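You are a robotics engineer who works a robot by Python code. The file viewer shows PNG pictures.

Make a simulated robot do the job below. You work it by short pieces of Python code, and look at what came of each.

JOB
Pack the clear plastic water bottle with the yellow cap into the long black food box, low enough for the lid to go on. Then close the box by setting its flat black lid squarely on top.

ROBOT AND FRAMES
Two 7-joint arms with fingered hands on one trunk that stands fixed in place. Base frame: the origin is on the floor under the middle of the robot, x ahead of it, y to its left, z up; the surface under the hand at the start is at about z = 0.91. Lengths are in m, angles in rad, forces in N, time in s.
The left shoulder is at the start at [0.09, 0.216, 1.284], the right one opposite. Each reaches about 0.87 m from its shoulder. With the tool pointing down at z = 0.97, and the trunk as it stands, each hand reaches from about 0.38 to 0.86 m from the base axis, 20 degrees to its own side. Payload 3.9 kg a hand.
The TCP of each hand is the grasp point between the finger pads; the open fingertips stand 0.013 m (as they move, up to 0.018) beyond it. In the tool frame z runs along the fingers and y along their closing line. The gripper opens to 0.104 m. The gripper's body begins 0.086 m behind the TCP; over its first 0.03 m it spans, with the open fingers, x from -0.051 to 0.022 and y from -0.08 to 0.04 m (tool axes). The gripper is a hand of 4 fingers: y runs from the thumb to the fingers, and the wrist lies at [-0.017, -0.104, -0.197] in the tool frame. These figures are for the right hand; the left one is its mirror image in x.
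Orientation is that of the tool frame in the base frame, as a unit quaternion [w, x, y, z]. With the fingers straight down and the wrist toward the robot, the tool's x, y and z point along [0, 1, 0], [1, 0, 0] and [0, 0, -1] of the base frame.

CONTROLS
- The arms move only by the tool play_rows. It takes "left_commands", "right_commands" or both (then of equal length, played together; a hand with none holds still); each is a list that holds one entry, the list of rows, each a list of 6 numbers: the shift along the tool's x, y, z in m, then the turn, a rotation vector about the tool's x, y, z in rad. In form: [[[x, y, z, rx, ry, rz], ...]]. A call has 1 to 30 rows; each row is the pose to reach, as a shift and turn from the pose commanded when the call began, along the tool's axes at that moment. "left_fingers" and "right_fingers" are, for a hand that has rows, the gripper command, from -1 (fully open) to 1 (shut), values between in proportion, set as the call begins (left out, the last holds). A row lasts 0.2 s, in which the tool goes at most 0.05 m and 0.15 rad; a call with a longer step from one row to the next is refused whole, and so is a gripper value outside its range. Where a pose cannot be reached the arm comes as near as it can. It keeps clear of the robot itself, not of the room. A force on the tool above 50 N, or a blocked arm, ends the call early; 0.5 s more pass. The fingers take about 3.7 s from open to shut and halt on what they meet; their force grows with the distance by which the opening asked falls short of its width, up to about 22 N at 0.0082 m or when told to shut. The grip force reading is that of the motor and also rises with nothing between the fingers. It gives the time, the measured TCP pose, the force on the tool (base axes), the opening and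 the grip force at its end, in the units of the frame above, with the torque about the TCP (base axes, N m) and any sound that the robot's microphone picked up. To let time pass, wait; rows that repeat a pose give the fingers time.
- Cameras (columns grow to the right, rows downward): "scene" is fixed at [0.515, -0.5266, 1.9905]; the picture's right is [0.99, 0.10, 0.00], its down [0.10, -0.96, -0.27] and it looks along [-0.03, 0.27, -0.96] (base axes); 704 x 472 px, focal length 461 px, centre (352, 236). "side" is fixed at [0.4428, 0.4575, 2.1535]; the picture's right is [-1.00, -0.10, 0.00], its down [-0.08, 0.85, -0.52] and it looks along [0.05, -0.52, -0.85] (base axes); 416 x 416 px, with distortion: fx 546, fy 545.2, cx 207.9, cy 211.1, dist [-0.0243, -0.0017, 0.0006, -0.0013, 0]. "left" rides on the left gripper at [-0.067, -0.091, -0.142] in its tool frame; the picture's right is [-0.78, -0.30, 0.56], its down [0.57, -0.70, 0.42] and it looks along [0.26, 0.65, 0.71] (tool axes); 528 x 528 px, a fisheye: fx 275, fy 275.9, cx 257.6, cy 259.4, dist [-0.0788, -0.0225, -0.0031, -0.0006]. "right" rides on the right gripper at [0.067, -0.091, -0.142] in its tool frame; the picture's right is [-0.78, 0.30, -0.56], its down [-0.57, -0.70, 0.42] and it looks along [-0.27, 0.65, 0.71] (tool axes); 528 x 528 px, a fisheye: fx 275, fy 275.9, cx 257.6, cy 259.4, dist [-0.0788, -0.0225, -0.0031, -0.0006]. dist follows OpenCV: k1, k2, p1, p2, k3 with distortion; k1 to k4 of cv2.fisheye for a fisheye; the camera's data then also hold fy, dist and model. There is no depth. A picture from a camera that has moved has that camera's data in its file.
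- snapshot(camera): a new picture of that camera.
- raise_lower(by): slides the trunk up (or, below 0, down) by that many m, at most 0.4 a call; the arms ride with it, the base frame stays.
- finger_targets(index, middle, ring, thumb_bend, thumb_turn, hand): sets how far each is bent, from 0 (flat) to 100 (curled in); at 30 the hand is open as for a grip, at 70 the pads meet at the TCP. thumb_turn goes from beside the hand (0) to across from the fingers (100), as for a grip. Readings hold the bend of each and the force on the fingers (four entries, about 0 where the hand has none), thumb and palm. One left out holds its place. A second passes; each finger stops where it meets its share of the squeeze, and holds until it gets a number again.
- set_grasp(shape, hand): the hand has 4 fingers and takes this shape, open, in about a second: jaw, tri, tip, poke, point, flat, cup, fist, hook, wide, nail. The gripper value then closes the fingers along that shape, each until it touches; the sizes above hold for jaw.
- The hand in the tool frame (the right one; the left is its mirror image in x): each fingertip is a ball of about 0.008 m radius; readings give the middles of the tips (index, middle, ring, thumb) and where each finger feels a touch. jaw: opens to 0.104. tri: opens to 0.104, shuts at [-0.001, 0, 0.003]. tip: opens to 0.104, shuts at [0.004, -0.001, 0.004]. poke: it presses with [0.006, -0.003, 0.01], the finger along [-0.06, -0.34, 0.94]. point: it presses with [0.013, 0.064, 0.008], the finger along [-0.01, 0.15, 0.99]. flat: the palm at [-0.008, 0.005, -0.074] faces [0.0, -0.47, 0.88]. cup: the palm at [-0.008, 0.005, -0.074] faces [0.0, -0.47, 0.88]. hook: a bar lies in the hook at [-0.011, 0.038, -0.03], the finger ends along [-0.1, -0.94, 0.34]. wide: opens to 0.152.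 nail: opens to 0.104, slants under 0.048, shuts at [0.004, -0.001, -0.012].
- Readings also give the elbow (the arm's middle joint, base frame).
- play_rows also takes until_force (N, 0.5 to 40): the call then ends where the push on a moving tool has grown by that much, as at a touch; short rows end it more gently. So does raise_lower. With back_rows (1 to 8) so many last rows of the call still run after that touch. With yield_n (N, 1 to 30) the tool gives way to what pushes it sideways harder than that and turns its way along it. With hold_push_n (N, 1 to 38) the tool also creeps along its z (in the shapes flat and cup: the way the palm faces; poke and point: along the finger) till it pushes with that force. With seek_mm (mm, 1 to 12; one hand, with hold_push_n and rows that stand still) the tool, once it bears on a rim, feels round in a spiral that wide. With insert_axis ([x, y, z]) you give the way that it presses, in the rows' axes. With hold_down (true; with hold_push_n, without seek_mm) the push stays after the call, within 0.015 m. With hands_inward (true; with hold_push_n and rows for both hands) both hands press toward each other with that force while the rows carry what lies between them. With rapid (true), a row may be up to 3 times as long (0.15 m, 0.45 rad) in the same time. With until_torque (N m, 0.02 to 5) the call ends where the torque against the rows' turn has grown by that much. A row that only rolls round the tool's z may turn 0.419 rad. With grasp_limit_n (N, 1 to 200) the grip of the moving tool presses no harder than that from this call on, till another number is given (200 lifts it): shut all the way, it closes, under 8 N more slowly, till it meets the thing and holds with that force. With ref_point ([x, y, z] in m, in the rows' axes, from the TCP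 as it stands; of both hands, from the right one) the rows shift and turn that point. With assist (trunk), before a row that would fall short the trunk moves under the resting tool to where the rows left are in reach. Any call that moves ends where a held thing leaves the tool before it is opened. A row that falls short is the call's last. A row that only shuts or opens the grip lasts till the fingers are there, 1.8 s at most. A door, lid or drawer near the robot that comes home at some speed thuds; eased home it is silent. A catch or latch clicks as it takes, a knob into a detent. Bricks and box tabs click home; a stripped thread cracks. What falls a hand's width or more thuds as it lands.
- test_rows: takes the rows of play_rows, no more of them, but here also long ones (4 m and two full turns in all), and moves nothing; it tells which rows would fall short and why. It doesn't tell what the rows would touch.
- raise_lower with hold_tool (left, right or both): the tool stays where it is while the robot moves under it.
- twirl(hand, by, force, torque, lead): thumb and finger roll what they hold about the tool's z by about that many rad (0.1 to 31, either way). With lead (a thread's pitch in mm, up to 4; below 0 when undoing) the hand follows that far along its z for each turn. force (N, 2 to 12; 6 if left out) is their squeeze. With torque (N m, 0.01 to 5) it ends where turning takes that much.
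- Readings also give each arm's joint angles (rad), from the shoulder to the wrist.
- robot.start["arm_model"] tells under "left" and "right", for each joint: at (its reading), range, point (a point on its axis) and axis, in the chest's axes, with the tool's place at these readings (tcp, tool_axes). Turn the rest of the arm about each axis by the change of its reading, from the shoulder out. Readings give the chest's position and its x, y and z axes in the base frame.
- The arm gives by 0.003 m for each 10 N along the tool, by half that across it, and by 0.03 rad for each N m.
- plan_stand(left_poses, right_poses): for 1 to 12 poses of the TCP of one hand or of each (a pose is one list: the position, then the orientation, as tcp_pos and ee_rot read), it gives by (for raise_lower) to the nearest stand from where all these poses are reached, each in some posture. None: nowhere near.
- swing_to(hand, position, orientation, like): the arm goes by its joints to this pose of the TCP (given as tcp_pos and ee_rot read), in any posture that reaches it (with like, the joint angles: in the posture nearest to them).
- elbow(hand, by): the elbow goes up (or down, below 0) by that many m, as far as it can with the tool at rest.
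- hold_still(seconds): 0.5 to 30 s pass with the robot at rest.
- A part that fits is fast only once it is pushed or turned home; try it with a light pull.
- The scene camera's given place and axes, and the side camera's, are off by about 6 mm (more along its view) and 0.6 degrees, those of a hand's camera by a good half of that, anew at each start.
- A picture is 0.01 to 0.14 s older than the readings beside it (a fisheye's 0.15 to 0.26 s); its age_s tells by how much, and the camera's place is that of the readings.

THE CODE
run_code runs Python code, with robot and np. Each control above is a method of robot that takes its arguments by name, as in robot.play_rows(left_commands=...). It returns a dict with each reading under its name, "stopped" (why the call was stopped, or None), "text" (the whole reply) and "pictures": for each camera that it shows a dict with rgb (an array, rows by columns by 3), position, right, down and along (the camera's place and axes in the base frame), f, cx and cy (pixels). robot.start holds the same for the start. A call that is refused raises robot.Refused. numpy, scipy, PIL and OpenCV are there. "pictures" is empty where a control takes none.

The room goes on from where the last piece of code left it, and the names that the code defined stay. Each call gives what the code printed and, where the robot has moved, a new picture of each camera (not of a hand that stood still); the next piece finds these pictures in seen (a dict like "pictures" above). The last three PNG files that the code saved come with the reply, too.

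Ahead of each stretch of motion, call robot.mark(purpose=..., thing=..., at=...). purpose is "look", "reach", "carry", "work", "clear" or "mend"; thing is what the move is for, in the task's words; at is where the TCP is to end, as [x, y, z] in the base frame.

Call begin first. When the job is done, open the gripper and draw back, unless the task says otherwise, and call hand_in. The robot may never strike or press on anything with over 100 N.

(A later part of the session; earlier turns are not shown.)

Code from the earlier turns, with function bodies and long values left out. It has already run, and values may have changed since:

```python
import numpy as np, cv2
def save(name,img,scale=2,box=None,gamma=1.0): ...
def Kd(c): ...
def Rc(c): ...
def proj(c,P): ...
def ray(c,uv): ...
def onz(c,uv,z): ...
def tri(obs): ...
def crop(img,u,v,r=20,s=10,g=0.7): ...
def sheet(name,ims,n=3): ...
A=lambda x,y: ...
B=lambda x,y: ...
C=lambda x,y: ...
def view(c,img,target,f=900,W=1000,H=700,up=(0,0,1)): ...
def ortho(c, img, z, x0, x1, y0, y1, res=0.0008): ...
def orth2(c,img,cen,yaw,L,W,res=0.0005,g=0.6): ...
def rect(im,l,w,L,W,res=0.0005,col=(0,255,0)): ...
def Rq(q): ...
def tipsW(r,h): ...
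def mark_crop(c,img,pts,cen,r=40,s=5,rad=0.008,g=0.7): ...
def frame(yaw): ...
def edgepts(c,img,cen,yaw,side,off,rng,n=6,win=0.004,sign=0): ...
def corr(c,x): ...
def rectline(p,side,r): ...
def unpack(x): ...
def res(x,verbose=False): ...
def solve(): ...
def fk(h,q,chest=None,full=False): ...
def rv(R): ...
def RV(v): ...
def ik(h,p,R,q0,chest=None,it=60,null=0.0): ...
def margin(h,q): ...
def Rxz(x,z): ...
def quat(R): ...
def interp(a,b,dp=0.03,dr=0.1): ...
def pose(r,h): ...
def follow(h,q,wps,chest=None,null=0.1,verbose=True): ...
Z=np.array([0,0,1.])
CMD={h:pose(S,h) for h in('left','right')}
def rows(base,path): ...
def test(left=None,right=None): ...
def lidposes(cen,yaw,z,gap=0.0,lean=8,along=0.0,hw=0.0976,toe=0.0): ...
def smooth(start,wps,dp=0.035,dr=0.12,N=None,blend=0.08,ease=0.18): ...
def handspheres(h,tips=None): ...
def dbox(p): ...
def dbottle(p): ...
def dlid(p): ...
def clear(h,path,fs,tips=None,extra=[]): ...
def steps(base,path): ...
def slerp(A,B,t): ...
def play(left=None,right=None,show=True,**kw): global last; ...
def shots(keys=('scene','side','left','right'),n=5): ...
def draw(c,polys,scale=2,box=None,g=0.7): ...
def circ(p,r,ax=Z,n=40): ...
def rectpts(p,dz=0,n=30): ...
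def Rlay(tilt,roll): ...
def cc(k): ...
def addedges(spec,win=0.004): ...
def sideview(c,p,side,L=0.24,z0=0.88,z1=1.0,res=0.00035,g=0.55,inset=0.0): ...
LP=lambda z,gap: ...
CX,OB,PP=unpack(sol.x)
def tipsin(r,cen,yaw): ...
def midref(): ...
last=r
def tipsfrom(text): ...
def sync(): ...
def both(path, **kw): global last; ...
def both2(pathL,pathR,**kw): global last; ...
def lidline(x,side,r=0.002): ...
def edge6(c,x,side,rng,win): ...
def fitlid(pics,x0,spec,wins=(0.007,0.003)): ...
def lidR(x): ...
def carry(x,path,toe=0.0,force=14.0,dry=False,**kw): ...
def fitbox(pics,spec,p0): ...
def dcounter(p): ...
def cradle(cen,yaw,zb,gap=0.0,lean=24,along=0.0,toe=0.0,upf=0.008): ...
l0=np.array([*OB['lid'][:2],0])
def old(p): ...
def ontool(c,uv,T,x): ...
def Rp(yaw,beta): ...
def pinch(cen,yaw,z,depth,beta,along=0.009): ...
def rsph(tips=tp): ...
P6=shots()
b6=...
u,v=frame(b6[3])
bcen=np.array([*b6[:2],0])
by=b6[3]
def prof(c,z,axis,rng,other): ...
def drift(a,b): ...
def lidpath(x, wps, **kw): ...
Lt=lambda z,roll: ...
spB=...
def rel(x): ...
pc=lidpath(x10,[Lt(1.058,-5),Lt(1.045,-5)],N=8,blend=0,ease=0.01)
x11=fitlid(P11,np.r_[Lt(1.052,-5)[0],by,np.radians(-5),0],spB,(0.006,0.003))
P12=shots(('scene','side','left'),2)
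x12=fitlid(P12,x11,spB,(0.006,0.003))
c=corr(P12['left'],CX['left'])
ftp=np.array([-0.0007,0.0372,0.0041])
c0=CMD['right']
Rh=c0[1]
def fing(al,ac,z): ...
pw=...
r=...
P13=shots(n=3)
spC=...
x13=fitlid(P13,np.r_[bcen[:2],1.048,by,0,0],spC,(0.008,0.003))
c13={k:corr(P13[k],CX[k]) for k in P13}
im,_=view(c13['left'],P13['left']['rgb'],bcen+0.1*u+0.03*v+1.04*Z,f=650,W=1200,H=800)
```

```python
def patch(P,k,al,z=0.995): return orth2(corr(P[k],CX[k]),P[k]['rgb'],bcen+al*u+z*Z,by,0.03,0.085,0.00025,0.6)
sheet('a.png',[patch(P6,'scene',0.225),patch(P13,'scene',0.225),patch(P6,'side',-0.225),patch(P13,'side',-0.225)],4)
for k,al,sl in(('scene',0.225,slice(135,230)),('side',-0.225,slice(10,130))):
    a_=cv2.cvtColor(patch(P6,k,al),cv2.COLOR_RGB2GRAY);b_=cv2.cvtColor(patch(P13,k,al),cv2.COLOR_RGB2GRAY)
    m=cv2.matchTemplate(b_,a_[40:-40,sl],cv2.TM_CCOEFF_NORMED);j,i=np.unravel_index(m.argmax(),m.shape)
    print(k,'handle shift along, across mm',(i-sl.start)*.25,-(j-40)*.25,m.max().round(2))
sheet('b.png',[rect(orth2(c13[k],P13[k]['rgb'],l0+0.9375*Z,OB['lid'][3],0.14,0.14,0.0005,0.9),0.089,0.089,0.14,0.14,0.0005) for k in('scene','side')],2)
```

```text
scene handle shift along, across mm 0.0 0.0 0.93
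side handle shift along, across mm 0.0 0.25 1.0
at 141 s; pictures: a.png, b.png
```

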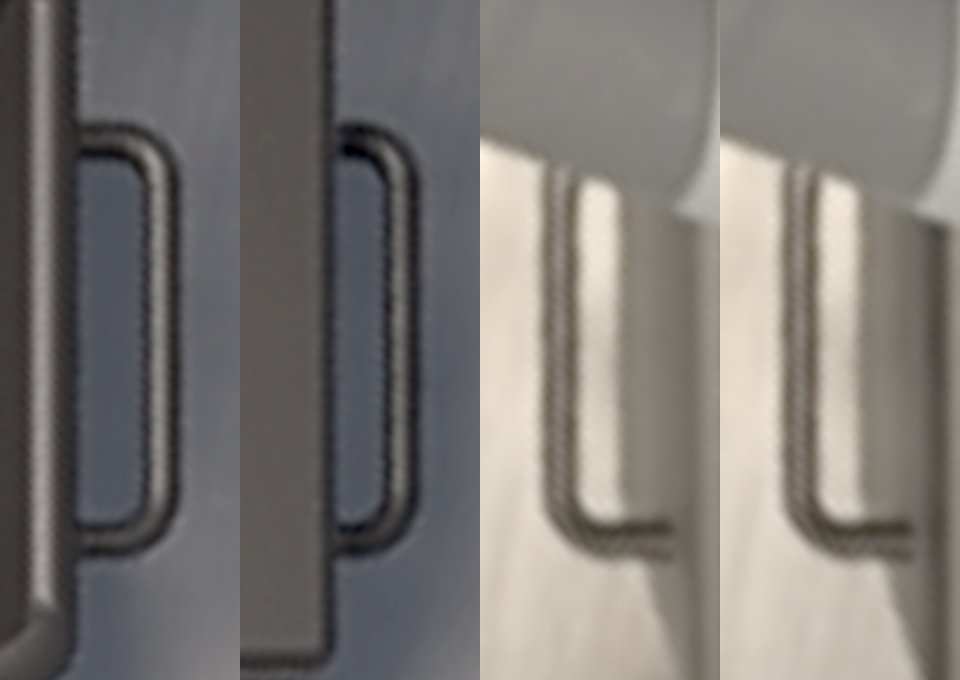

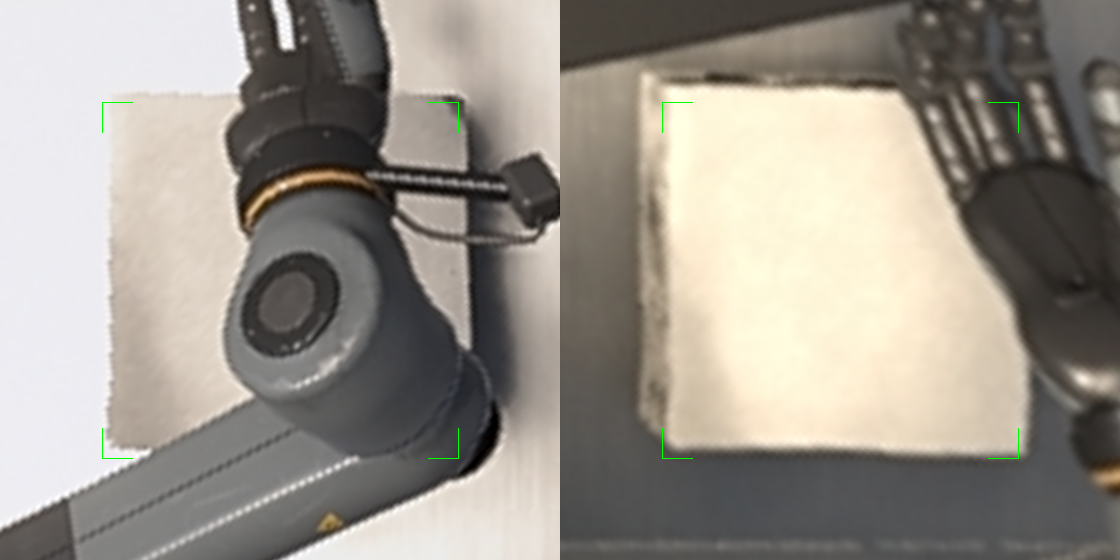

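```python
cR,cL=CMD['right'],CMD['left']
eR=(cR[0]-0.10*v+0.11*Z,cR[1]);eL=(cL[0]+0.06*v-0.03*u+0.11*Z,cL[1])
pr=smooth(cR,[(cR[0]-0.03*v+0.004*Z,cR[1]),eR],dp=0.028,ease=0.15)
pl=smooth(cL,[eL],N=len(pr))
t=test(pl,pr)
if 'every row' in t['text']:
    robot.mark(purpose='clear',thing='closed food box',at=eR[0].tolist())
    r=play(pl,pr,right_fingers=-1.0)
P14=shots(('scene','side','left'),2)
x14=fitlid(P14,x13,[s for s in spC if s[0]!='left']+[('left','far',(-.07,.08)),('left','R',(.1,.2))],(0.004,0.003));print(rel(x14))
```

```text
TEST: every row is in reach
left fingertips at the last pose, as now bent (base frame): [[0.778, -0.088, 1.171], [0.789, -0.068, 1.167], [0.801, -0.047, 1.169], [0.678, -0.021, 1.17]]
right fingertips at the last pose, as now bent (base frame): [[0.549, -0.402, 1.147], [0.531, -0.39, 1.146], [0.511, -0.38, 1.146], [0.537, -0.401, 1.222]]
left err mm [-0.7 -0.4 -0.7] rad [-0.003 -0.003 -0.003]
right err mm [ 1.9 -1.  -1.7] rad [-0.002 -0.002 -0.003]
time_s: 145.5
left_tcp_pos: [0.7305, -0.0491, 1.1707]
left_ee_rot: [0.032, 0.856, 0.514, -0.043]
left_ft_force: [-1.1, -0.3, -0.6]
left_ft_torque: [-0.02, 0.01, -0.04]
left_width: 0.0963
left_grip_force: 0.1
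left_shape: jaw
left_bend: [30.0, 30.0, 30.0, 36.0, 97.0]
left_finger forces: [0.0, 0.1, 0.0, 0.0, 0.0, 0.0]
left_fingertips: [[-0.0122, 0.0586, 0.0029], [0.0109, 0.0602, 0.0041], [0.0354, 0.0598, 0.0002], [-0.0001, -0.0603, 0.0008]]
left_joint angles: [1.663, 0.553, -1.318, 1.129, 1.513, -0.99, 0.518]
left_elbow: [0.3765, 0.2475, 1.3285]
right_tcp_pos: [0.5381, -0.4022, 1.1831]
right_ee_rot: [0.702, -0.652, 0.193, -0.21]
right_ft_force: [-0.3, 0.6, -0.3]
right_ft_torque: [0.04, -0.03, -0.02]
right_width: 0.0934
right_grip_force: 0.1
right_shape: jaw
right_bend: [31.0, 30.0, 30.0, 36.0, 98.0]
right_finger forces: [0.0, 0.0, 0.1, 0.1, 0.0, 0.0]
right_fingertips: [[0.0116, 0.0591, 0.0033], [-0.0113, 0.0606, 0.003], [-0.0351, 0.0604, 0.001], [0.0001, -0.0596, 0.0013]]
right_joint angles: [0.187, 0.853, 0.548, 1.443, -1.48, 1.723, -1.11]
right_elbow: [0.1434, -0.4485, 1.0924]
left joints allow a turn about the tool's z of: [0.698, -1.222]
right joints allow a turn about the tool's z of: [5.585, -1.745]
trunk travel left (down, up): [-0.715, 0.225]
chest position: [-0.0003, 0.0, 1.2618]
chest axes: [[1.0, 0.0, -0.0004], [0.0, 1.0, 0.0002], [0.0004, -0.0002, 1.0]]
{'scene far': [0.2, 0.2], 'scene near': [0.1, -1.4], 'scene L': [0.2, 0.2, 0.0, -0.2, -0.4], 'side far': [-1.1, -1.1, -1.2, -0.9], 'side R': [-0.4, -0.4, -0.6, 0.2], 'left far': [1.2, 0.8, 0.8], 'left R': [0.7, 0.5]}
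lid [ 0.6512 -0.2205  1.0455] yaw,roll,pitch deg [-33.2625   0.0598  -0.3484]
along -0.0026 across 0.0038 z 1.0455 yaw 0.10
at 148 s; pictures: scene, right, left, side
```

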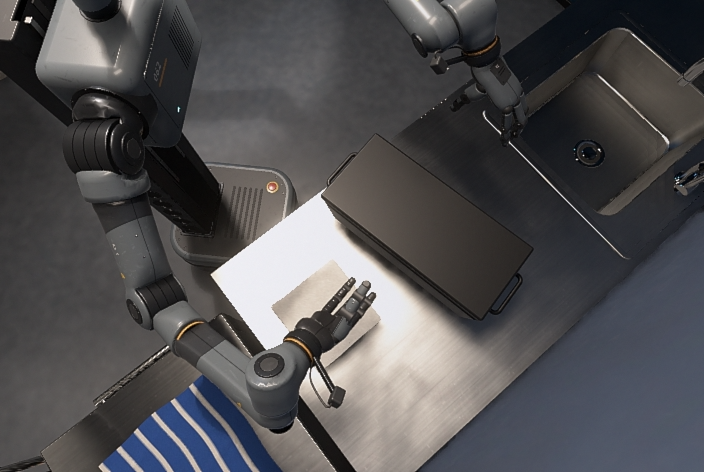

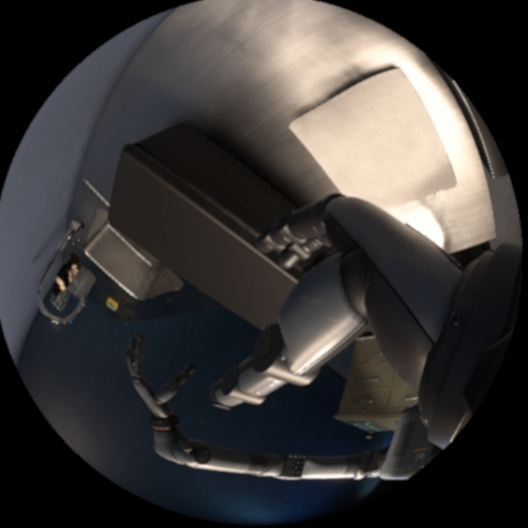

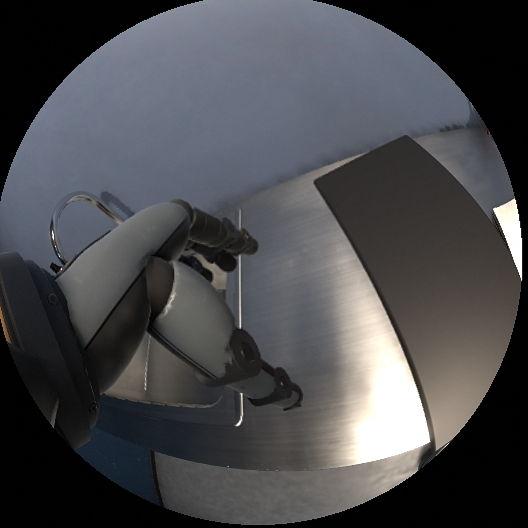

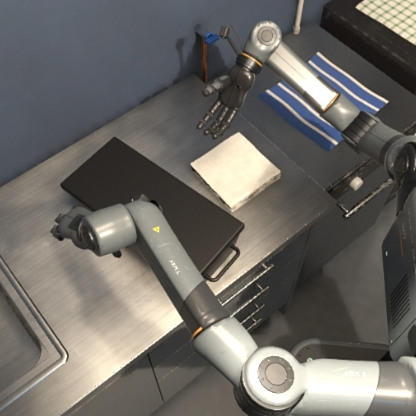

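Request:
hand_in()

```text
Handed in.
```

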